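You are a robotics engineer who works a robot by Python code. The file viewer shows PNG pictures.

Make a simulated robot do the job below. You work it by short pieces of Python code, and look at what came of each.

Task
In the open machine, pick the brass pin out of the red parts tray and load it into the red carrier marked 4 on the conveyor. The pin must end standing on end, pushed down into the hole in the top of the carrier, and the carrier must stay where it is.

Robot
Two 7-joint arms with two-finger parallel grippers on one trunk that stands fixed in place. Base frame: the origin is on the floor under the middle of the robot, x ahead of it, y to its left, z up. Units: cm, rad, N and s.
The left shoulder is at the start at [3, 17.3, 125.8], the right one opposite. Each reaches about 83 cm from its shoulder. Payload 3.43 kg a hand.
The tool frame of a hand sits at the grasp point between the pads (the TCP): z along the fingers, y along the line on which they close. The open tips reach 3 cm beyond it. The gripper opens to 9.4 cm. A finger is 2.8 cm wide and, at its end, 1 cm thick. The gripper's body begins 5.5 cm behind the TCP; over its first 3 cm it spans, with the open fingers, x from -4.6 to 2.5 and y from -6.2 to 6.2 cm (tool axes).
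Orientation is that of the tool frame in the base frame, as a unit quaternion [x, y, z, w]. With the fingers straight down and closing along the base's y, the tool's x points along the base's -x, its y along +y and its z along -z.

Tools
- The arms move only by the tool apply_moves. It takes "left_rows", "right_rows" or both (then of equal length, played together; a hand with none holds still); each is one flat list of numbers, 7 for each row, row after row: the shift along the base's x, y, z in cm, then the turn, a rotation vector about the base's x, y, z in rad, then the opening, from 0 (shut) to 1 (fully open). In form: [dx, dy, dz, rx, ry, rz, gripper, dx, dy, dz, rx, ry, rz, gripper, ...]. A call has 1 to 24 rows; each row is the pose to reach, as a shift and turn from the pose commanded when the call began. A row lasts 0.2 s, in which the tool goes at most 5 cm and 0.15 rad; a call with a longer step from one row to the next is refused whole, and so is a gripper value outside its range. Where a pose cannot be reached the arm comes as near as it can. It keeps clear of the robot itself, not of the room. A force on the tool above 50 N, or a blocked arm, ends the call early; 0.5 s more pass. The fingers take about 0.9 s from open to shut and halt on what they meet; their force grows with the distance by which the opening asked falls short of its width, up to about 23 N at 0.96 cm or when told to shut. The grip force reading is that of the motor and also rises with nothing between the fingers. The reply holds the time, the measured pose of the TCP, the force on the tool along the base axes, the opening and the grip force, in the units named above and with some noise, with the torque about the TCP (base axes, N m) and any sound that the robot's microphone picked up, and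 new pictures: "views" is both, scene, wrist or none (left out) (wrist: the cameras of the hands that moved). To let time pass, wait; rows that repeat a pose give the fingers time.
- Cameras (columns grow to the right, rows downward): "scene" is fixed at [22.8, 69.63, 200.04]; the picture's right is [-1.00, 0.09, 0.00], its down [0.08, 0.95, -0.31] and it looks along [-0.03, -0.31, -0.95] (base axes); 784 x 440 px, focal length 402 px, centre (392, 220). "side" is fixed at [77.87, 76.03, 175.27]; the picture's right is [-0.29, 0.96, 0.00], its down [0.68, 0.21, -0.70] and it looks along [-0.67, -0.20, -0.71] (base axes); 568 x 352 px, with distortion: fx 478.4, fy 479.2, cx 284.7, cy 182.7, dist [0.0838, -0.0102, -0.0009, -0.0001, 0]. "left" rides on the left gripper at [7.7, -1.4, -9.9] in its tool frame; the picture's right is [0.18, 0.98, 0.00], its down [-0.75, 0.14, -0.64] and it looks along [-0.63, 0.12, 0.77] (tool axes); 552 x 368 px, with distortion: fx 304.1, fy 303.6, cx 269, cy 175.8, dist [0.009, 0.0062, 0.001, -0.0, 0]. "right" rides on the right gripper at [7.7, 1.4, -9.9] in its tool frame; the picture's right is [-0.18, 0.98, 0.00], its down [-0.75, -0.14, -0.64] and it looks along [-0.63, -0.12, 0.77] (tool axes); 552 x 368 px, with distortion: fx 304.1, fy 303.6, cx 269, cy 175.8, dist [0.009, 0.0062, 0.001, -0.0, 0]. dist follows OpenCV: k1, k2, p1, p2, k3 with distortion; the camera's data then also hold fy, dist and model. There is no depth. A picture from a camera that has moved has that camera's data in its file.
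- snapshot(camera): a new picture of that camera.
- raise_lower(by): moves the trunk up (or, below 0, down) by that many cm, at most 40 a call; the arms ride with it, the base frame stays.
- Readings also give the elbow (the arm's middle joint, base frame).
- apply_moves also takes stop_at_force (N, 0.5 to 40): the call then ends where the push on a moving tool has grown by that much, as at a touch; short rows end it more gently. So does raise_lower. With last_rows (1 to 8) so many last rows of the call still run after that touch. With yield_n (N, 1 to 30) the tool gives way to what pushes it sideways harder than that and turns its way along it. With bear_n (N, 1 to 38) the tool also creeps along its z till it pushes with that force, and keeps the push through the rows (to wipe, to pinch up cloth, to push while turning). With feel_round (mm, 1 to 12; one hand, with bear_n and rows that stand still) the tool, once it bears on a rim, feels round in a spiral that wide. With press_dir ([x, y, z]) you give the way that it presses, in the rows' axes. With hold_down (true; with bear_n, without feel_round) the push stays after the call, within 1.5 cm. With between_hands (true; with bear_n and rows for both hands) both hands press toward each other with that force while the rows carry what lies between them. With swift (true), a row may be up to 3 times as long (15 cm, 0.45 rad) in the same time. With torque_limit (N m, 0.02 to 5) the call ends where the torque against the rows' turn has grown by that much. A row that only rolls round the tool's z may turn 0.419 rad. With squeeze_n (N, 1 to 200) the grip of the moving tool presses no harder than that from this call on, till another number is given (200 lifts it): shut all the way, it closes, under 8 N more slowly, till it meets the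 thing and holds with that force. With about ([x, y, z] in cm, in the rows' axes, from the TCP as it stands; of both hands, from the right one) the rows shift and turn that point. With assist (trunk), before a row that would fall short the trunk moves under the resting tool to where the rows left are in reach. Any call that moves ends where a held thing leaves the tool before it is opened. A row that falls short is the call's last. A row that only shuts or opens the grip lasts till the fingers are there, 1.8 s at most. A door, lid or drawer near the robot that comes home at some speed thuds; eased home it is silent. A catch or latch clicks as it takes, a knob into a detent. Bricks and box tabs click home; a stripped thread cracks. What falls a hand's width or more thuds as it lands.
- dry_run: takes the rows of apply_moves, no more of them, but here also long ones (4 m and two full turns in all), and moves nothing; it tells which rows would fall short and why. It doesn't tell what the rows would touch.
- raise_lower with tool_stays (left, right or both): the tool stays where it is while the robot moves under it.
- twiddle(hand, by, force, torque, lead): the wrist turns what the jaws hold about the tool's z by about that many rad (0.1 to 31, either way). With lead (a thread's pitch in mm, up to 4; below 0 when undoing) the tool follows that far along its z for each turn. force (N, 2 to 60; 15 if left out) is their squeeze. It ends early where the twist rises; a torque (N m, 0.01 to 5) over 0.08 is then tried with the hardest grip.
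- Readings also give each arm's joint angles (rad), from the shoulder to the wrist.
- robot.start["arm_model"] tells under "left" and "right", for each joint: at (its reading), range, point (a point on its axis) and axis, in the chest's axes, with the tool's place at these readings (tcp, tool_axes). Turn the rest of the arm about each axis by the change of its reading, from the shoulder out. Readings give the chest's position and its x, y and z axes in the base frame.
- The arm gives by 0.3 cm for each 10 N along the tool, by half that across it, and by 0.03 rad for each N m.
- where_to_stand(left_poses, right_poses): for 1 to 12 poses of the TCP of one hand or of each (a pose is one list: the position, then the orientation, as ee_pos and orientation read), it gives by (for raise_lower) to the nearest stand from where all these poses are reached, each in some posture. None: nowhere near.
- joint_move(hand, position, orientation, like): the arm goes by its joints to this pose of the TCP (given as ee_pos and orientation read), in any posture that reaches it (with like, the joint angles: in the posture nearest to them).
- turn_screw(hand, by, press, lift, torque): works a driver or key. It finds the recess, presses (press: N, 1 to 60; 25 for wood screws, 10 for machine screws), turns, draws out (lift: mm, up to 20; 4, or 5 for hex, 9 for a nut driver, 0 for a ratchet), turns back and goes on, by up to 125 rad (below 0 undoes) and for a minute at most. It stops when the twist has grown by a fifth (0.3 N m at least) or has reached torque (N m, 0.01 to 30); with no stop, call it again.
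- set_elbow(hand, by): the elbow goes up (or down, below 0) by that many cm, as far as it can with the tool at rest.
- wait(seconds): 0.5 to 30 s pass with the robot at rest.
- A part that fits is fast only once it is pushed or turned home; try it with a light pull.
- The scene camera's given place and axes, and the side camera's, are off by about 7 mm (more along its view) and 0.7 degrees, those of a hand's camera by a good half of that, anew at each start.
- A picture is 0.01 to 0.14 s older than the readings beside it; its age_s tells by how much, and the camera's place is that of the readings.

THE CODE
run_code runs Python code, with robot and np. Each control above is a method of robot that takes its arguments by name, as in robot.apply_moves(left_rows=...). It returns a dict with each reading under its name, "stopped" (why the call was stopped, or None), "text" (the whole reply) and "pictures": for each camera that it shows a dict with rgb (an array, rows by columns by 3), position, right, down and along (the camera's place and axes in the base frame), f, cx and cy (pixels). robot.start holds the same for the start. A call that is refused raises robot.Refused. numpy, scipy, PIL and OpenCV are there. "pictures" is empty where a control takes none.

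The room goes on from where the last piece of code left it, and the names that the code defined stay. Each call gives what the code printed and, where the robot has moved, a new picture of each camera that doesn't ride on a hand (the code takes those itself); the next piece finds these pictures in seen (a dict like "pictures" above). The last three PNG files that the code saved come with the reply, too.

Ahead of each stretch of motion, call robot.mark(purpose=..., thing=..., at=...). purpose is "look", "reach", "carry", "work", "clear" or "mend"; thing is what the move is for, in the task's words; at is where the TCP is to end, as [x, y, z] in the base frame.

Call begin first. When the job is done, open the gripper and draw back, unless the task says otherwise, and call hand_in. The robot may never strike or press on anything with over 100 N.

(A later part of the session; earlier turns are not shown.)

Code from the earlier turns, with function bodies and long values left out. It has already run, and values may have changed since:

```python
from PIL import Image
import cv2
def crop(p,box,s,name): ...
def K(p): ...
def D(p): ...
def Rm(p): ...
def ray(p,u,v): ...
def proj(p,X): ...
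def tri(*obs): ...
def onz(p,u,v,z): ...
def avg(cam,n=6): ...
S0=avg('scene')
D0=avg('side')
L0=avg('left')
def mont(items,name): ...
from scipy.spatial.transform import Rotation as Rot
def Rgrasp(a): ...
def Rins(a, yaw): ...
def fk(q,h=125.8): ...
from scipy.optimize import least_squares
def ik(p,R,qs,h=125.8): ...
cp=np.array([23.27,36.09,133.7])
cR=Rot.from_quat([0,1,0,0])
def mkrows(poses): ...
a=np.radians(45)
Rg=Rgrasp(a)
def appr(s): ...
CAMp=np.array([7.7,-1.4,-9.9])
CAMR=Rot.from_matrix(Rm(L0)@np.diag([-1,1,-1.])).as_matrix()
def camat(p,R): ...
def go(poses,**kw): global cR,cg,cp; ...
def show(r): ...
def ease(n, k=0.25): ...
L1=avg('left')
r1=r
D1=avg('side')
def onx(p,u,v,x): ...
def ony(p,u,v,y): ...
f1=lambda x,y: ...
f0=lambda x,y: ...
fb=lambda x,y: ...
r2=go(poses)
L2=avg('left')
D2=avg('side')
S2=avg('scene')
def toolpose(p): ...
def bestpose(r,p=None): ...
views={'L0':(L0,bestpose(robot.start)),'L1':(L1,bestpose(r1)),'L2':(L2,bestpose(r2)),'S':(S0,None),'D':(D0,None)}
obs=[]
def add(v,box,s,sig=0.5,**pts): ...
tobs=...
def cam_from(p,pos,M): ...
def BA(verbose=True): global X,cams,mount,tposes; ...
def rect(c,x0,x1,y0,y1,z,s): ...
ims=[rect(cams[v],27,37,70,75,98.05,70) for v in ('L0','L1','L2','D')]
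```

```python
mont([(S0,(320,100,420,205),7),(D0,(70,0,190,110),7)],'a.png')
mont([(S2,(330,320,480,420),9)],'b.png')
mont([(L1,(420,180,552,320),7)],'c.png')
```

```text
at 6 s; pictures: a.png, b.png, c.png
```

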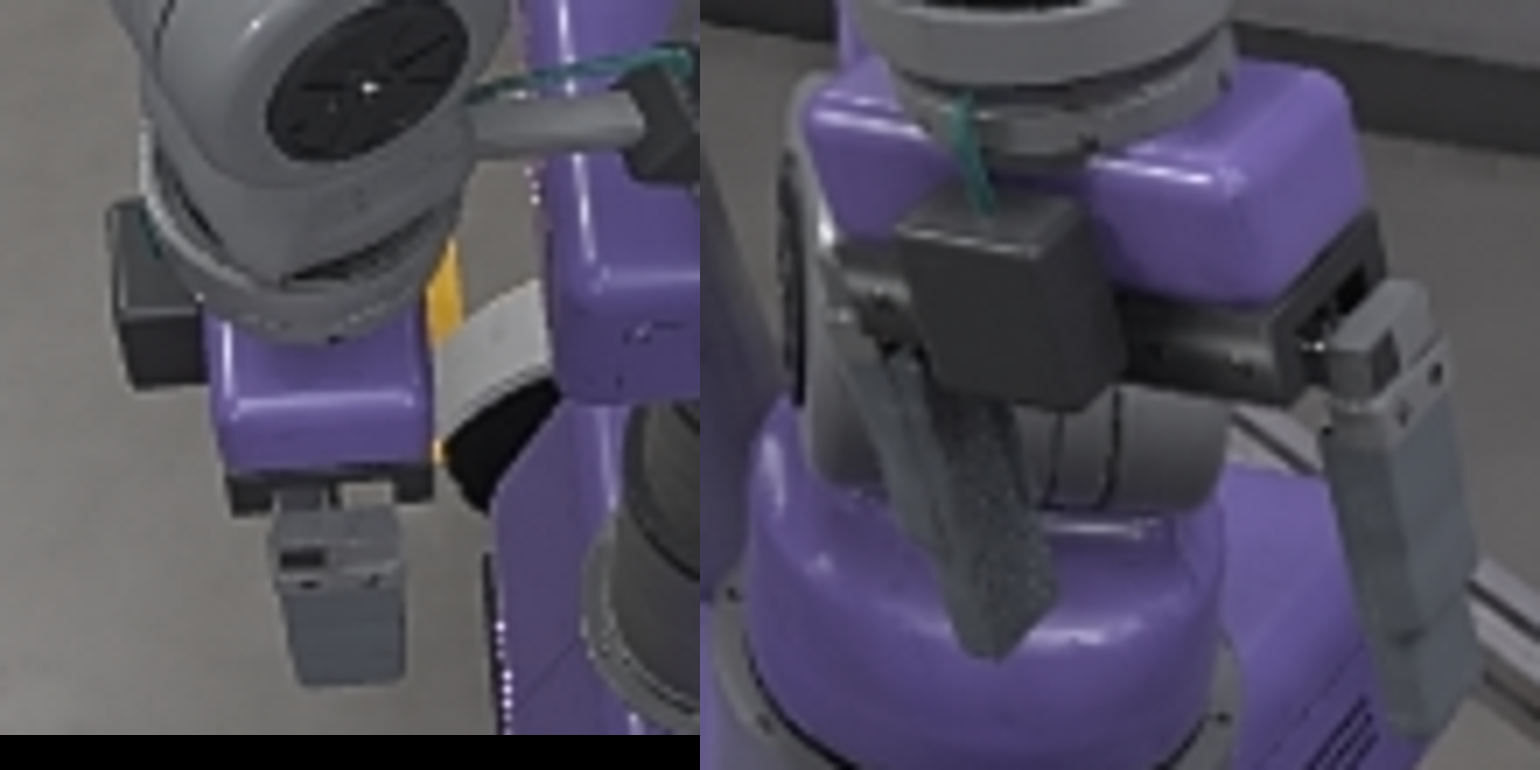

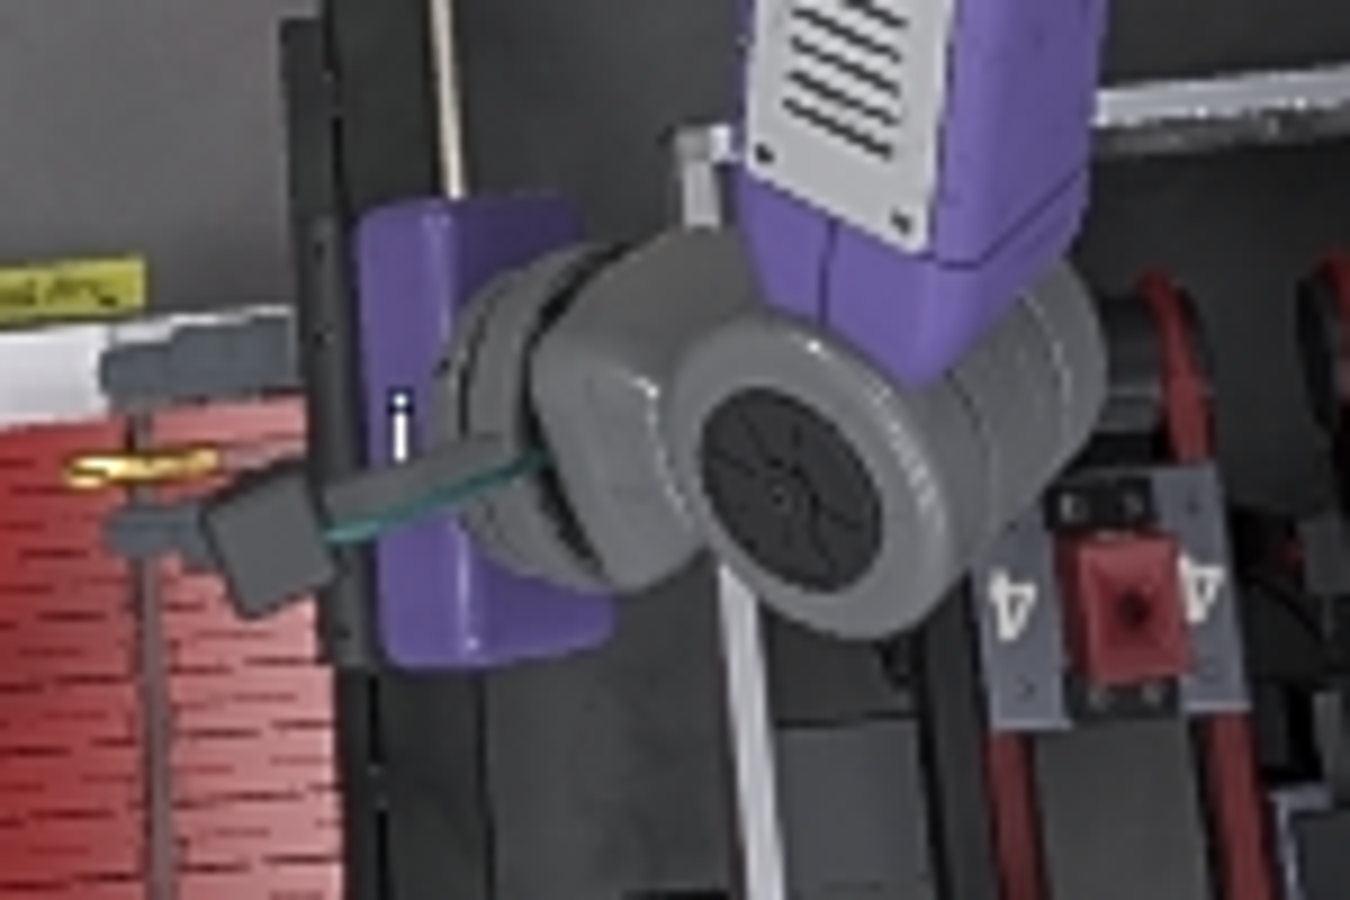

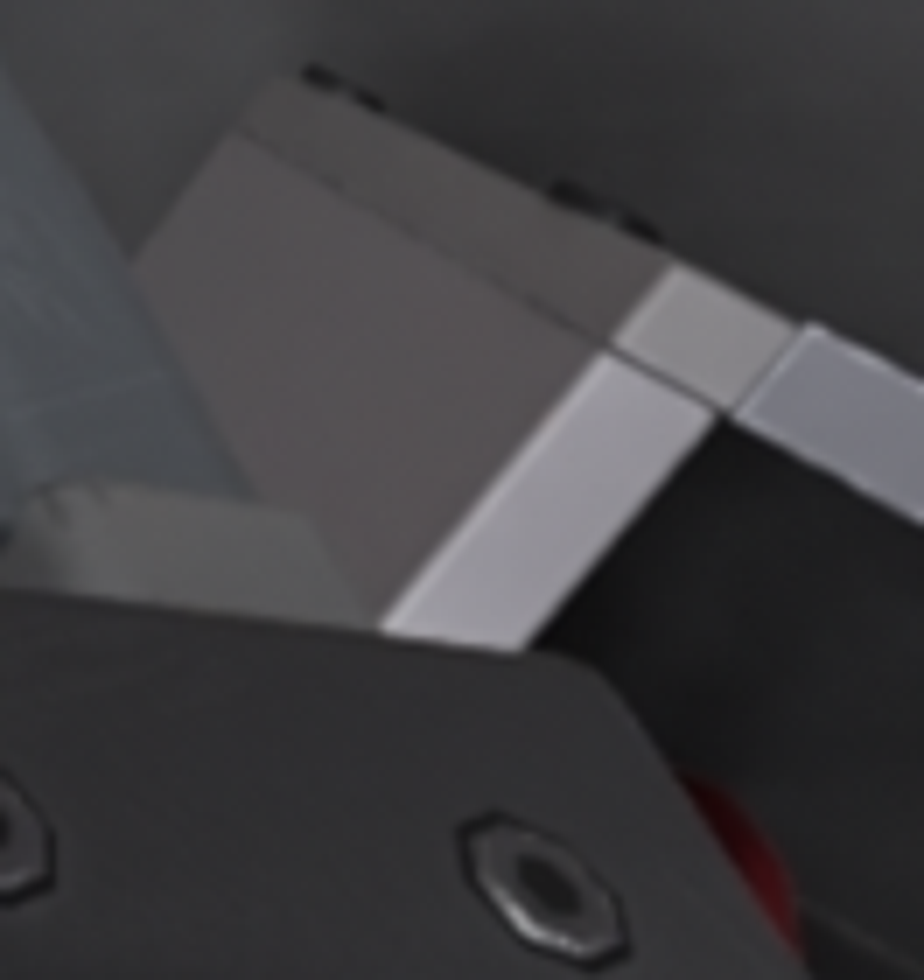

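```python
add('L1',(420,180),7,g0=(705,338))
BA(False)
print(X['g0'],X['hole'],X['pA'],X['pB'],X['t1'],X['t2'])
t0,Rt0=tposes['L0']
def intool(P,ps=tposes['L0']):return ps[1].inv().apply(np.array(P)-ps[0]).round(2)
sS=lambda x,y:(cams['S'],320+x/7,100+y/7)
sD=lambda x,y:(cams['D'],70+(x-700)/7,y/7)
for s,d in [((118,318),(1030,255)),((110,205),(897,228)),((132,388),(1070,410))]:
    P,e=tri(sS(*s),sD(*d));print(intool(P),e)
for s in [(296,686),(406,682),(283,592),(405,586)]:print(intool(ony(*sS(*s),t0[1]+5.6)))
corner=np.array([31.1,71.97,98.05]);pg=corner-Rg.apply([-1.4,0,3])
print(pg,intool([X['g0'][0]+0.5,72,X['g0'][2]],(pg,Rg)))
# light bar
print(tri((cams['S'],764/2,737/2),(cams['D'],270+780/10,240+413/10),(cams['L0'],1008/2,97/2)))
# finger outline in the side picture at stop 1
c=cam_from(D1,cams['D']['position'],Rm(cams['D']))
def overlay(c,box,s,lines,name=None):
    im=Image.fromarray(np.asarray(c['rgb']).clip(0,255).astype('uint8')).crop(box)
    im=np.array(im.resize((int(im.width*s),int(im.height*s)),Image.BICUBIC))
    for L in lines:
        uv=((proj(c,L)-box[:2])*s).round().astype('int32');cv2.polylines(im,[uv],False,(0,255,0),1,cv2.LINE_AA)
    if name:Image.fromarray(im).save(name)
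    return im
def fingers(ps,gap):return [ps[0]+ps[1].apply([[1.4,y,0],[1.4,y,3],[-1.4,y,3],[-1.4,y,0]]) for y in (gap/2,-gap/2)]
overlay(c,(300,220,360,290),14,fingers(tposes['L1'],6.7),'a.png')
overlay(cams['L1'],(310,100,430,250),7,fingers(tposes['L1'],6.7),'b.png')
overlay(cams['L0'],(330,105,450,255),7,fingers(tposes['L0'],9.42),'c.png');
```

```text
mount [-0.285 -0.346  0.385 -0.001  0.002  0.007] [0.075 0.056 0.104 0.003 0.002 0.004] rms 0.35474920501860113
tool L0 [1.3, -4.71, 2.9] [0.2 0.2]
tool L0 [1.3, 4.71, 2.9] [-1.2 -0.8]
tool L1 [1.3, -3.35, 2.9] [1.8 0.6]
tool L1 [1.3, 3.35, 2.9] [-1.1  0.1]
tool L2 [1.3, -1.25, 2.9] [1.  0.7]
tool L2 [1.3, 1.25, 2.9] [-2.4 -0.7]
tool D [1.3, 1.25, 3] [ 0.  -0.1]
tool D [1.3, -1.25, 3] [-0.3 -0.3]
[ 17.58792567  65.39082474 102.99386767] [  8.03867566  77.17821226 104.17998903] [34.49760997 71.98855383 98.39438086] [30.53990385 71.95150265 98.3578997 ] [27.94164801 70.67682097 98.10060243] [32.10114457 70.71047115 97.94860987]
[-4.57  1.23 -9.47] [0.01, 0.01]
[-4.59 -1.56 -9.58] [0.07, 0.07]
[-4.64  1.24 -6.26] [0.03, 0.03]
[-1.55  5.6   2.48]
[1.32 5.6  2.79]
[-1.51  5.6  -3.57]
[ 1.43  5.6  -3.38]
[ 29.96862915  71.97       101.16126984] [-7.11 -0.03 -9.7 ]
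(array([23.93, 72.02, 94.79]), [0.12, 0.08, 0.07])
at 6 s; pictures: a.png, b.png, c.png
```

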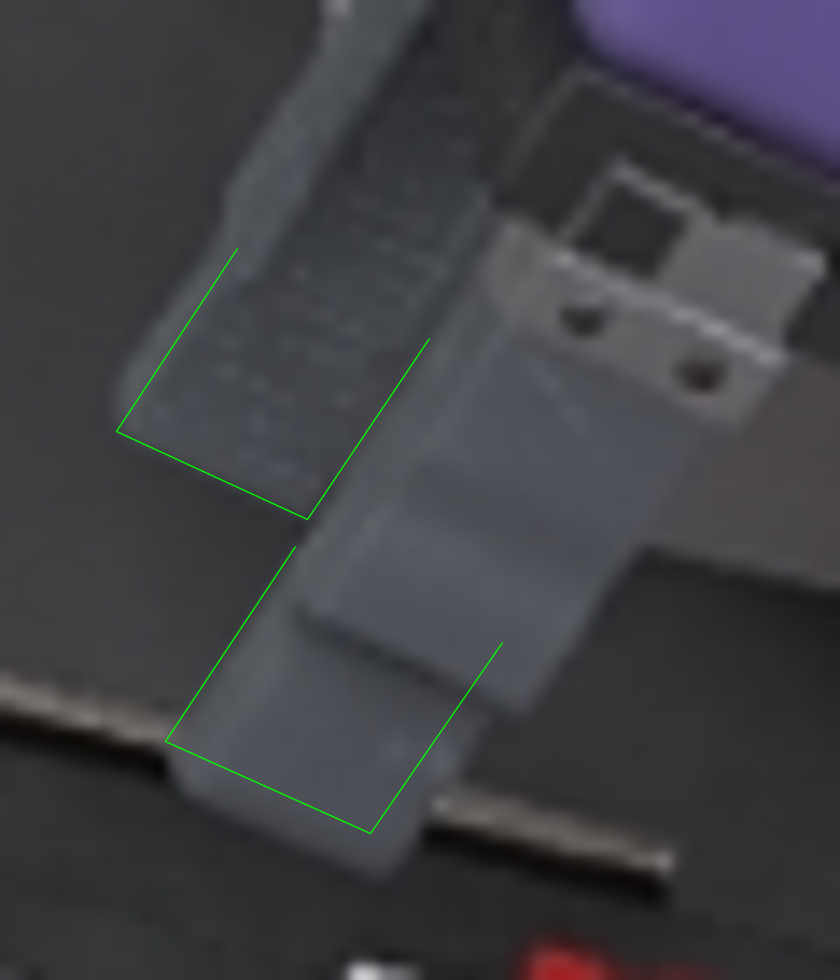

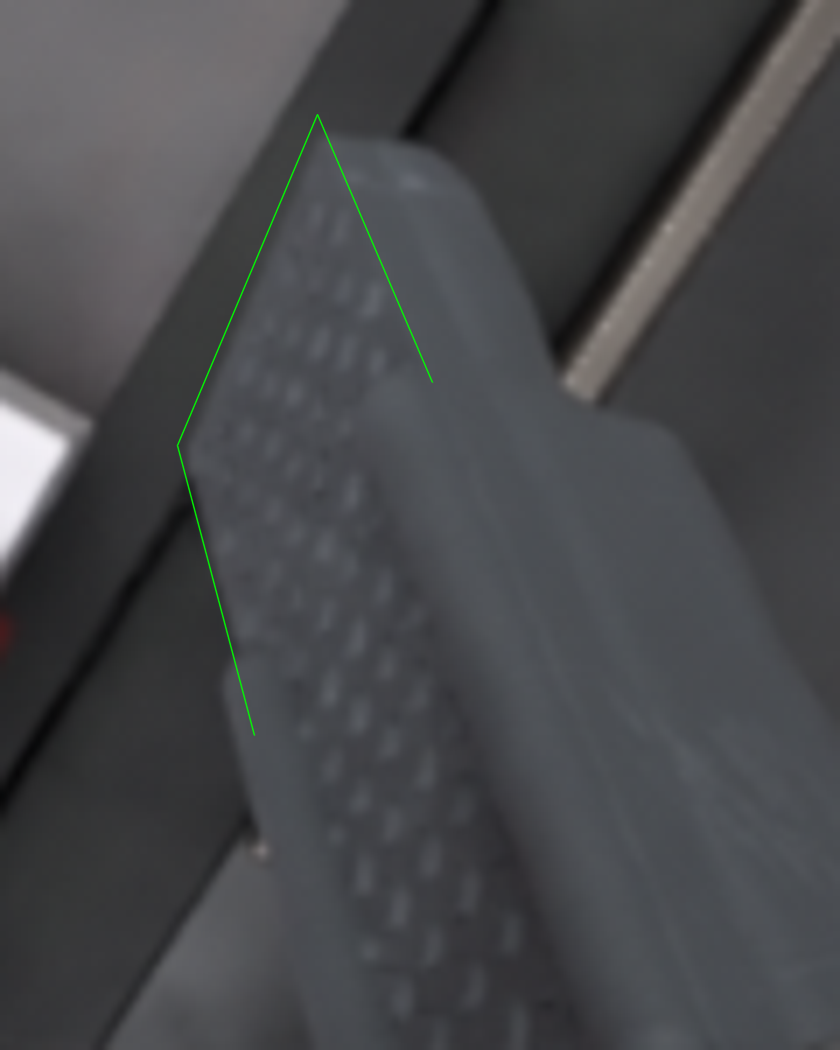

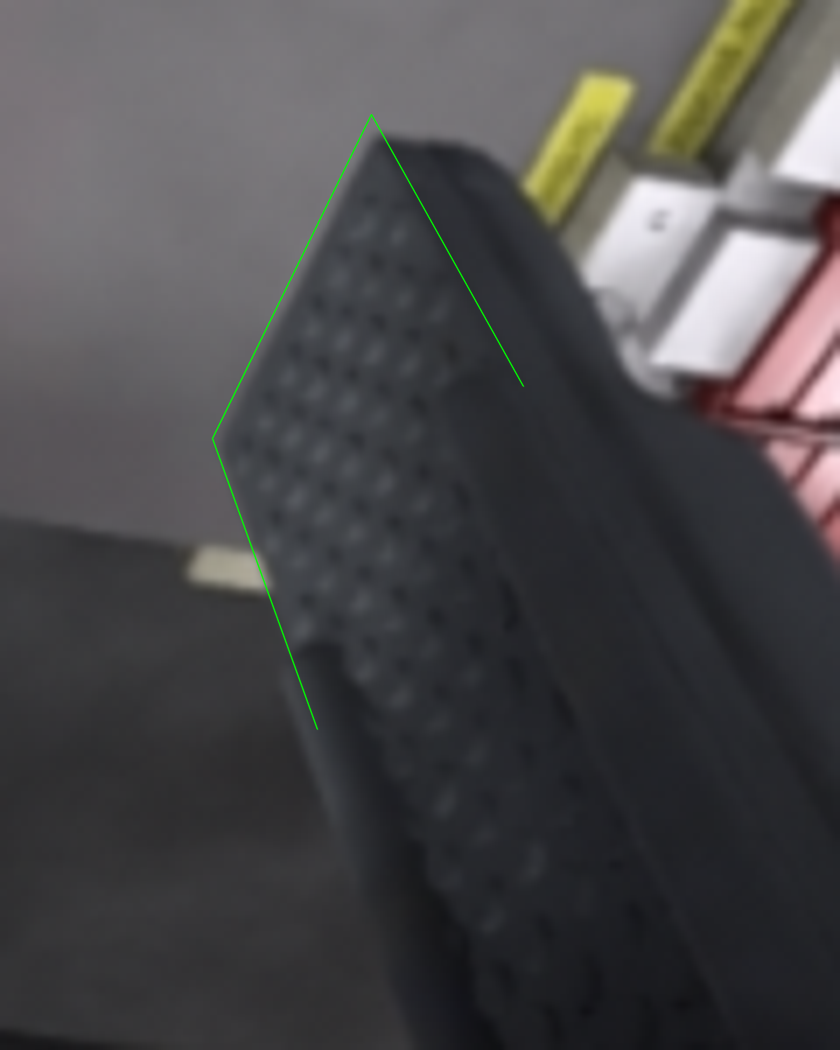

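```python
P0=cp.copy();P2=np.array([30.0,71.92,102.0]);P1=np.array([30.0,71.92,104.5])
poses=[((1-s)**2*P0+2*s*(1-s)*P1+s*s*P2,Rg,0.25-0.07*s) for s in ease(6,0.3)]
robot.mark(purpose='reach',thing='brass pin',at=[30.0,71.95,101.15])
r3=go(poses)
L3=avg('left');D3=avg('side')
def handcam(p,ps):
    return cam_from(p,ps[0]+ps[1].apply(CAMp+mount[:3]),Rot.from_rotvec(mount[3:]).as_matrix()@CAMR@ps[1].as_matrix().T)
def fixed(p,v):return cam_from(p,cams[v]['position'],Rm(cams[v]))
ps3=bestpose(r3);print(ps3[0],(ps3[1]*Rg.inv()).as_rotvec(),'corner',ps3[0]+ps3[1].apply([-1.4,0,3]))
c=handcam(L3,ps3)
overlay(c,(200,60,400,220),6,fingers(ps3,r3['left_finger_gap'])+[[X['pA'],X['pB']]],'a.png')
overlay(fixed(D3,'D'),(300,260,380,335),12,fingers(ps3,r3['left_finger_gap']),'b.png');
```

```text
t: 8.2
left_ee_pos: [30.0, 72.03, 101.94]
left_orientation: [0.924, 0.001, 0.383, 0.002]
left_force: [0.7, 0.3, 1.6]
left_torque: [-0.02, -0.03, 0.03]
left_finger_gap: 1.72
left_grip_force: 0.1
left_joint angles: [1.23, 0.888, -0.23, 1.075, 1.122, 0.995, 1.094]
left_elbow: [11.05, 47.84, 133.6]
left joints allow a turn about the tool's z of: [5.061, -1.92]
chest position: [-0.08, -0.02, 125.8]
[ 30.03876532  72.0128527  101.99845653] [-0.00358215 -0.00072275 -0.00091065] corner [31.172379   72.00067786 98.88802701]
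at 8 s; pictures: scene, side, a.png, b.png
```

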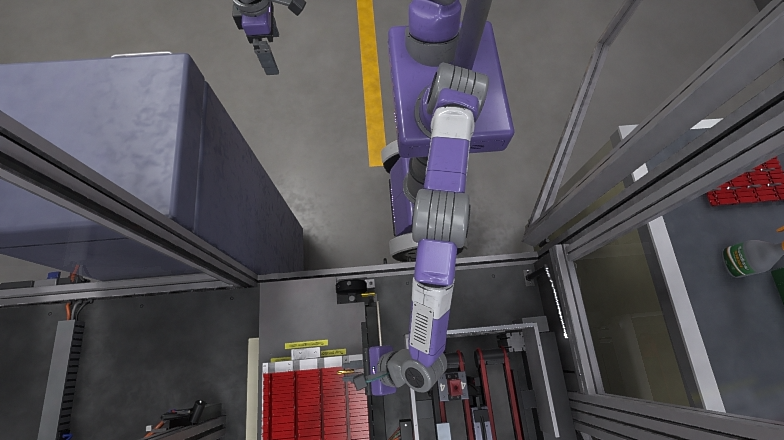

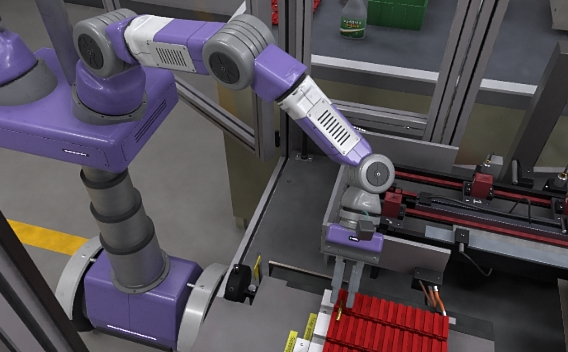

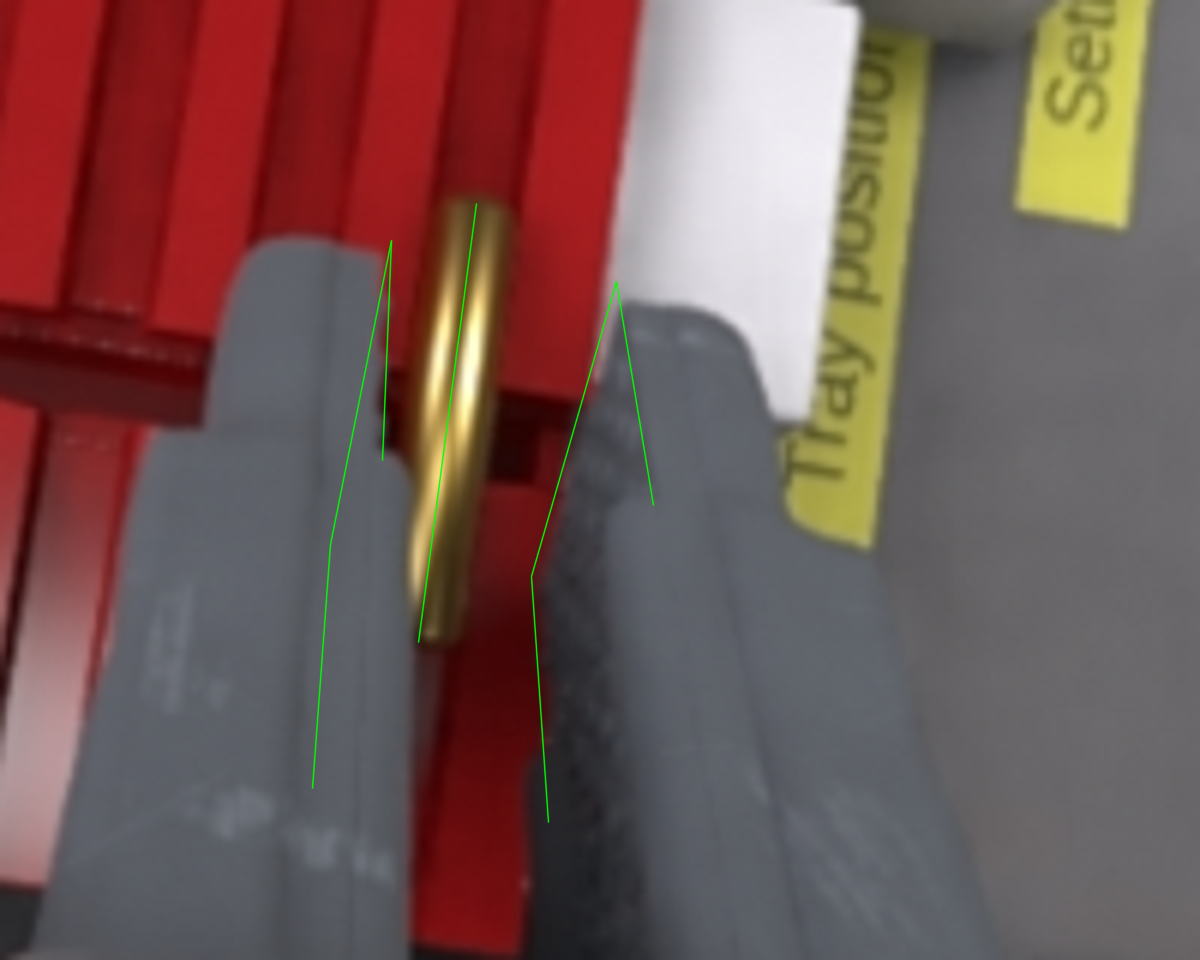

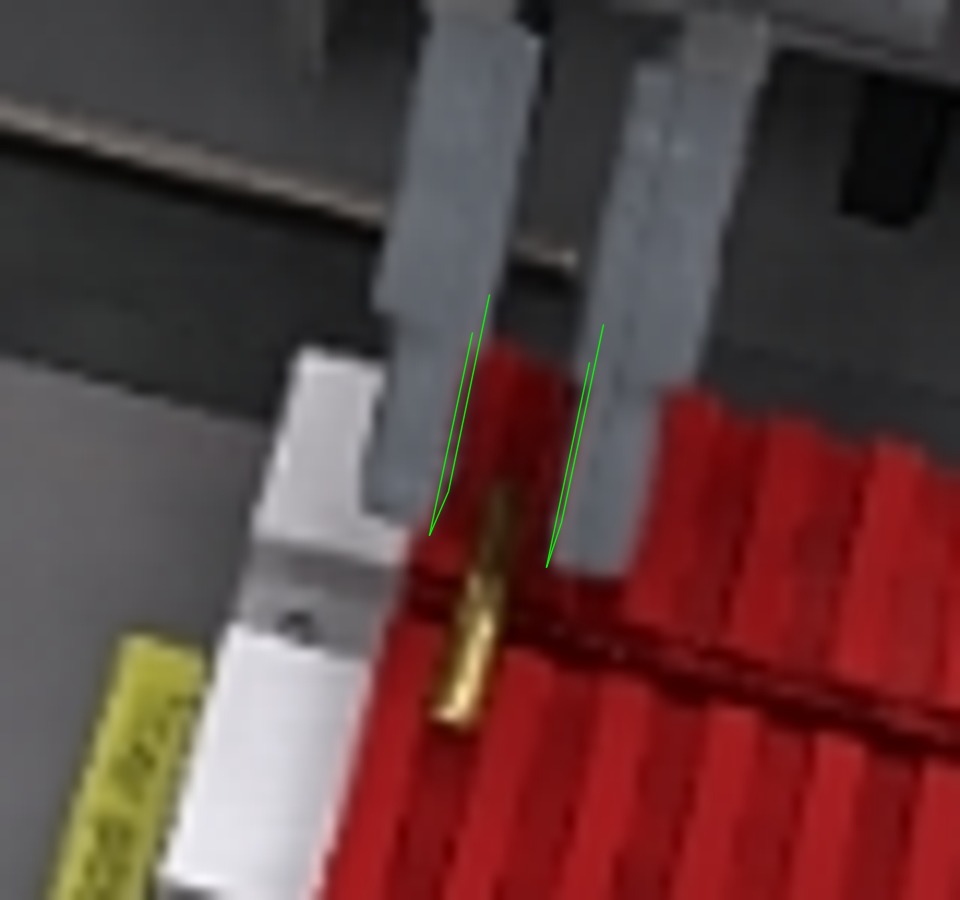

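```python
P0=cp.copy()
dz=[0.2,0.4,0.55,0.66,0.75,0.82,0.89,0.96,1.03,1.10,1.17,1.24]
r4=go([(P0+[0,-0.03,-d],Rg,0.18) for d in dz],stop_at_force=3)
ps4=bestpose(r4);print(ps4[0],'corner',ps4[0]+ps4[1].apply([-1.4,0,3]))
L4=avg('left')
overlay(handcam(L4,ps4),(200,60,400,220),6,fingers(ps4,r4['left_finger_gap'])+[[X['pA'],X['pB']]],'a.png');
```

```text
t: 10.2
left_ee_pos: [30.09, 71.82, 101.42]
left_orientation: [0.924, 0.001, 0.382, 0.001]
left_force: [-0.4, 0.6, 0.7]
left_torque: [0.01, 0.03, 0.03]
left_finger_gap: 1.72
left_grip_force: 0.1
left_joint angles: [1.234, 0.901, -0.227, 1.073, 1.126, 0.988, 1.084]
left_elbow: [11.3, 47.63, 133.5]
left joints allow a turn about the tool's z of: [5.061, -1.92]
chest position: [-0.09, -0.02, 125.79]
stopped in row 7 (left hand): the force on the tool changed by as much as was asked; the commanded pose now lies on the row's line, as far along as the tool got
[ 30.02448834  71.87591495 101.36629837] corner [31.15135406 71.86746376 98.25340547]
at 10 s; pictures: scene, side, a.png
```

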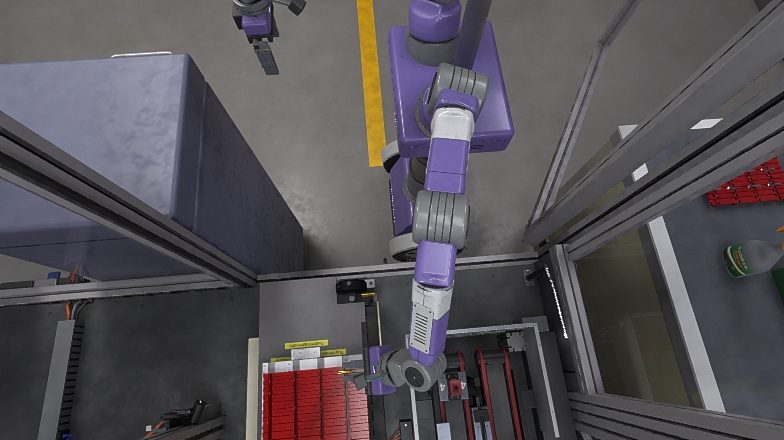

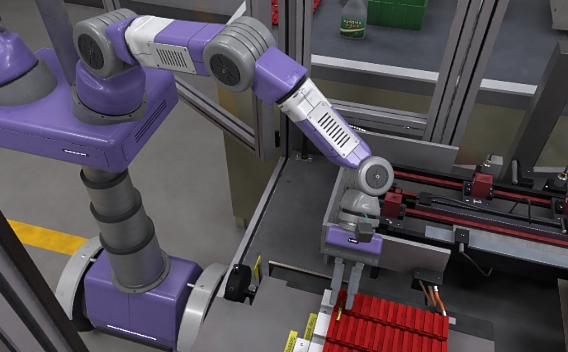

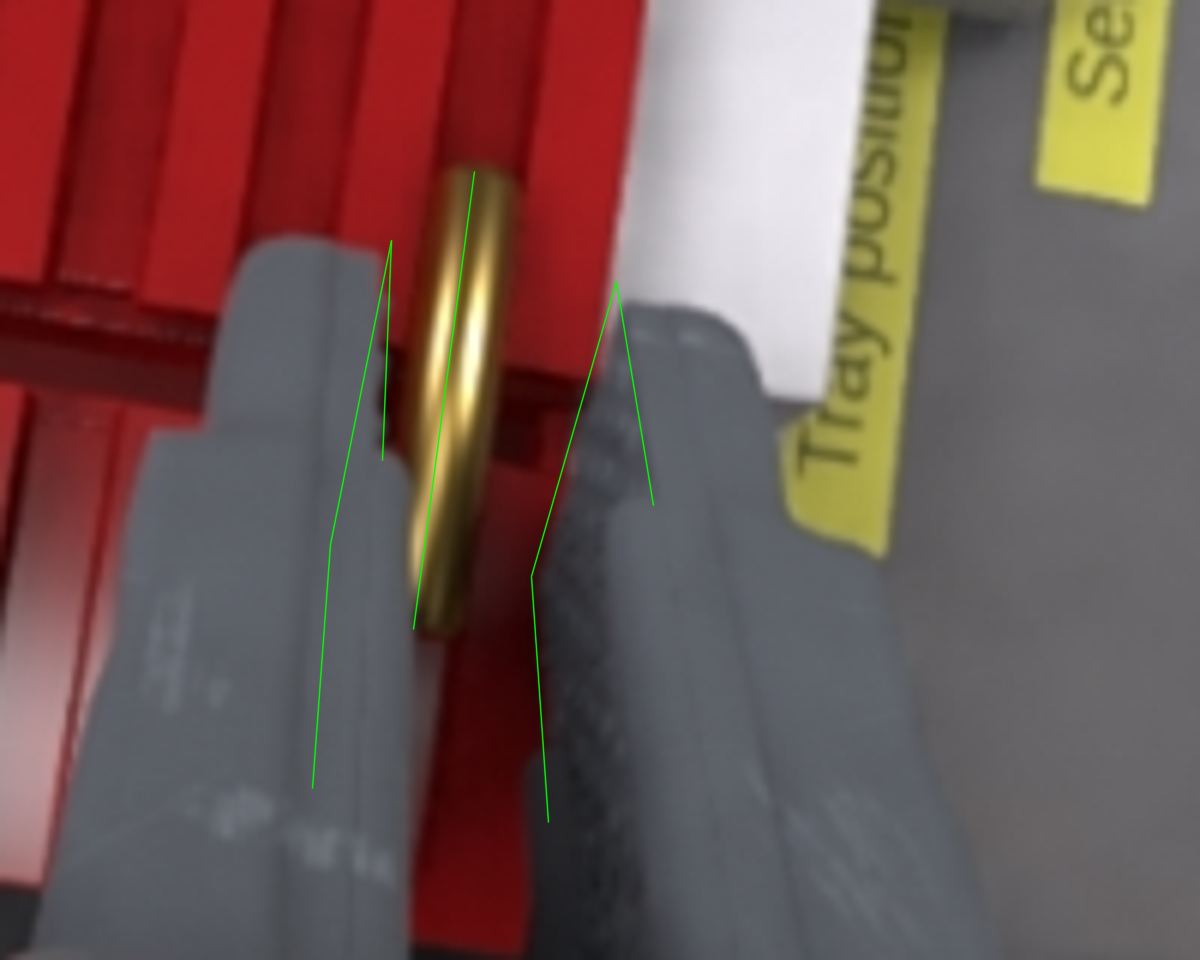

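```python
views['L3']=(L3,ps3);views['L4']=(L4,ps4)
add('L3',(200,60),6,m1=(1126,230),m2=(1015,208),w3=(861,8),t2b=(487,478),t3b=(499,386),pA=(480,202))
add('L4',(200,60),6,m1=(1149,208),m2=(1035,186),t2b=(490,461),t3b=(501,364),pA=(480,168))
add('L3',(200,60),6,sig=1,pB=(426,646));add('L4',(200,60),6,sig=1,pB=(425,636))
BA(False)
for n in ('pA','pB','t1','t2','t3','t2b','t3b','hole','g0','m1'):print(n,X[n].round(2))
t,R=tposes['L4'];print(t,t+R.apply([-1.4,0,3]))
```

```text
mount [-0.292 -0.364  0.394 -0.001  0.001  0.007] [0.073 0.054 0.101 0.003 0.002 0.003] rms 0.36069487014595564
tool L0 [1.3, -4.71, 2.9] [0.4 0.3]
tool L0 [1.3, 4.71, 2.9] [-1.  -0.8]
tool L1 [1.3, -3.35, 2.9] [2.  0.6]
tool L1 [1.3, 3.35, 2.9] [-0.9  0.1]
tool L2 [1.3, -1.25, 2.9] [1.2 0.8]
tool L2 [1.3, 1.25, 2.9] [-2.1 -0.6]
tool D [1.3, 1.25, 3] [ 0.1 -0. ]
tool D [1.3, -1.25, 3] [-0.2 -0.2]
pA [34.5  71.98 98.43]
pB [30.51 71.91 98.41]
t1 [27.95 70.67 98.13]
t2 [32.11 70.7  97.97]
t3 [33.   70.69 97.94]
t2b [32.12 71.51 98.06]
t3b [32.94 71.54 98.19]
hole [  8.06  77.15 104.21]
g0 [ 17.61  65.4  103.02]
m1 [36.91 64.14 94.86]
[ 30.02149775  71.90509287 101.36178549] [31.14887546 71.89655285 98.24907821]
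at 10 s; pictures: none, as the robot has not moved
```

```python
cp=np.array([30.0,71.89,101.36]);P0=cp.copy()
r5=go([(P0+[0,0.02,-0.1],Rg,0.18),(P0+[0,0.02,-0.1],Rg,0.0),(P0+[0,0.02,-0.1],Rg,0.0)])
ps5=bestpose(r5);print(ps5[0],'corner',ps5[0]+ps5[1].apply([-1.4,0,3]))
L5=avg('left')
overlay(handcam(L5,ps5),(200,60,400,220),6,fingers(ps5,r5['left_finger_gap'])+[[X['pA'],X['pB']]],'a.png');
```

```text
t: 11.0
left_ee_pos: [30.08, 71.84, 101.41]
left_orientation: [0.924, 0.0, 0.383, 0.0]
left_force: [-0.1, -0.2, 2.7]
left_mean force: [0.11, 0.46, 2.37]
left_torque: [0.0, -0.05, 0.01]
left_finger_gap: 0.7
left_grip_force: 23.1
left_joint angles: [1.236, 0.901, -0.225, 1.075, 1.129, 0.986, 1.079]
left_elbow: [11.3, 47.63, 133.5]
left joints allow a turn about the tool's z of: [5.061, -1.92]
chest position: [-0.09, -0.04, 125.8]
[ 29.99925061  71.89734835 101.34883556] corner [31.13198885 71.89610054 98.23806355]
at 11 s; pictures: scene, side, a.png
```

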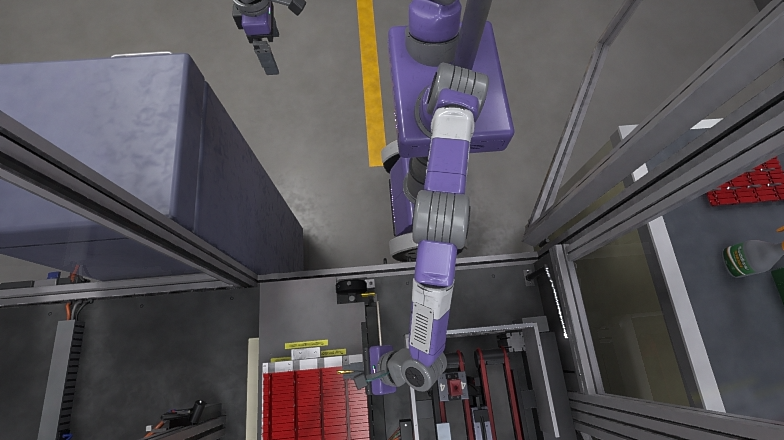

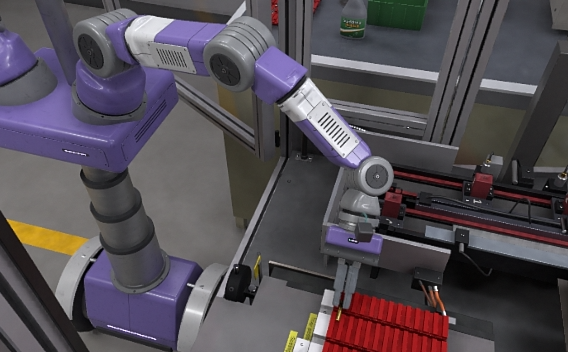

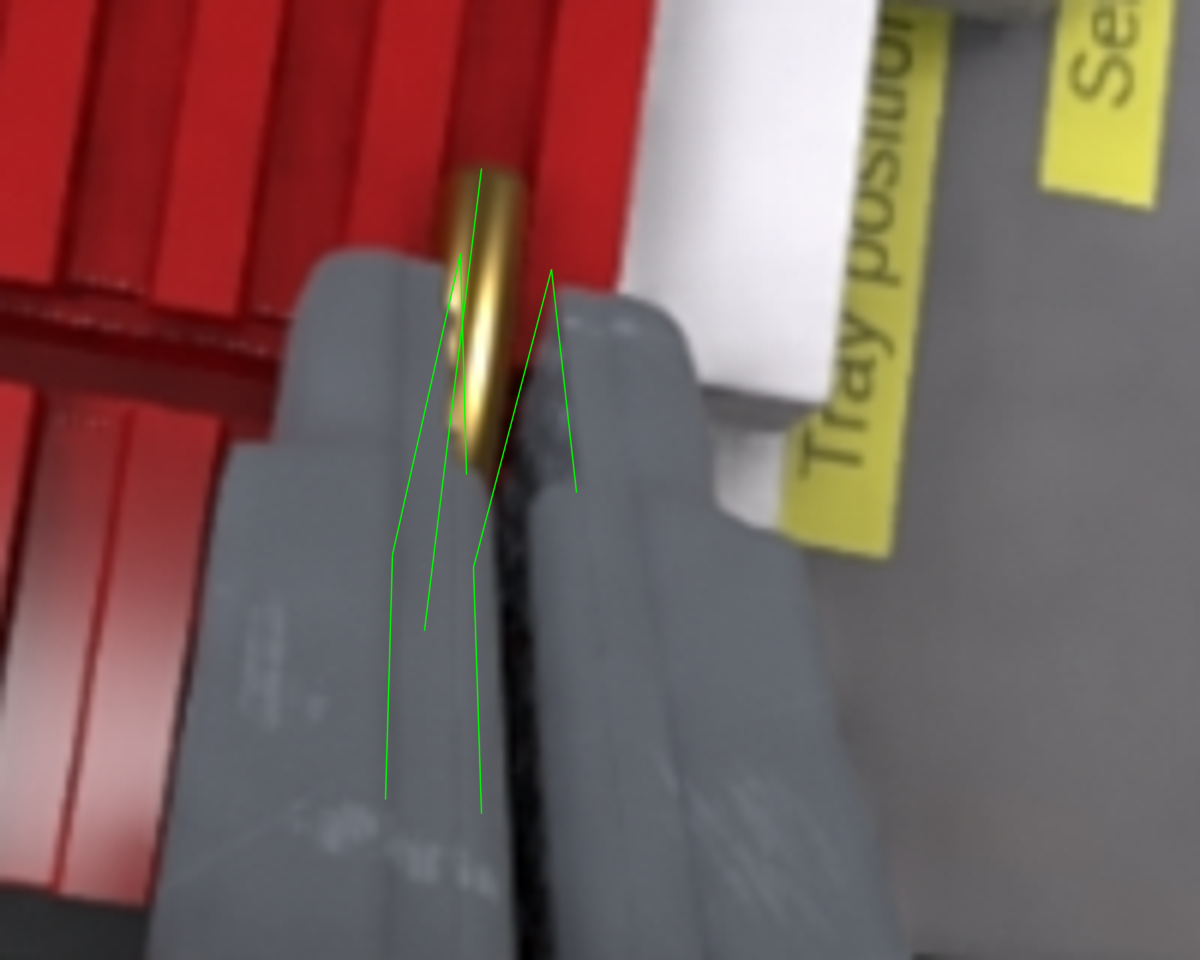

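```python
robot.mark(purpose='carry',thing='brass pin',at=[9.5,74.6,107.5])
P0=cp.copy()
r6=go([(P0+[0,0,d],Rg,0.0) for d in (0.3,1.0,2.0,3.0,3.6)])
ps6=bestpose(r6);L6=avg('left');D6=avg('side');S6=avg('scene')
pinA_t=intool(X['pA'],ps5);pinB_t=intool(X['pB'],ps5);print(pinA_t,pinB_t)
def pinw(ps):return ps[0]+ps[1].apply([pinA_t,pinB_t])
overlay(handcam(L6,ps6),(200,60,400,220),6,[pinw(ps6)],'a.png')
q6=np.array(r6['left_joint angles'])
def carry(yaw,h,n=16):
    Ri=Rins(a,np.radians(yaw));P2=X['hole']+[0,0,h]-Ri.apply(pinA_t);P0=cp.copy()
    Pa=P0+[-1,0,7];Pb=P2+[7,-1,3]
    rv=(Ri*cR.inv()).as_rotvec()
    return [((1-s)**3*P0+3*s*(1-s)**2*Pa+3*s*s*(1-s)*Pb+s**3*P2,Rot.from_rotvec(rv*s)*cR,0.0) for s in ease(n,0.2)]
for yd in (60,90,105,120,135,150):
    ps=carry(yd,2.5,20);ps.append((ps[-1][0]-[0,0,4],ps[-1][1],0));q=q6
    for p,R,g in ps:q,e=ik(p,R,q)
    print(yd,q.round(2),round(e,2),robot.dry_run(left_rows=mkrows(ps))['text'])
```

```text
t: 12.4
left_ee_pos: [29.96, 71.85, 105.07]
left_orientation: [0.924, -0.001, 0.383, 0.001]
left_force: [1.1, -0.5, 0.6]
left_torque: [-0.02, -0.01, 0.0]
left_finger_gap: 0.7
left_grip_force: 22.9
left_joint angles: [1.216, 0.815, -0.239, 1.124, 1.101, 1.007, 1.119]
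left_elbow: [11.17, 46.96, 136.18]
left joints allow a turn about the tool's z of: [5.061, -1.92]
chest position: [-0.08, -0.0, 125.8]
[ 1.12 -0.08  5.25] [-1.72 -0.01  2.44]
60 [ 1.85  0.49  0.26  1.76  1.84  0.36 -2.39] 0.0 every row is in reach
90 [ 1.16  0.46 -0.37  1.86  0.01 -0.28  0.17] 0.0 every row is in reach
105 [ 0.66  0.67 -0.95  1.8  -0.01 -0.13  0.7 ] 0.0 every row is in reach
120 [ 0.54  0.83 -1.13  1.67 -0.06  0.12  1.1 ] 0.0 every row is in reach
135 [ 0.56  0.92 -1.14  1.48 -0.08  0.44  1.37] 0.0 every row is in reach
150 [ 0.66  0.99 -1.1   1.21 -0.06  0.78  1.55] 0.0 every row is in reach
at 12 s; pictures: scene, side, a.png
```

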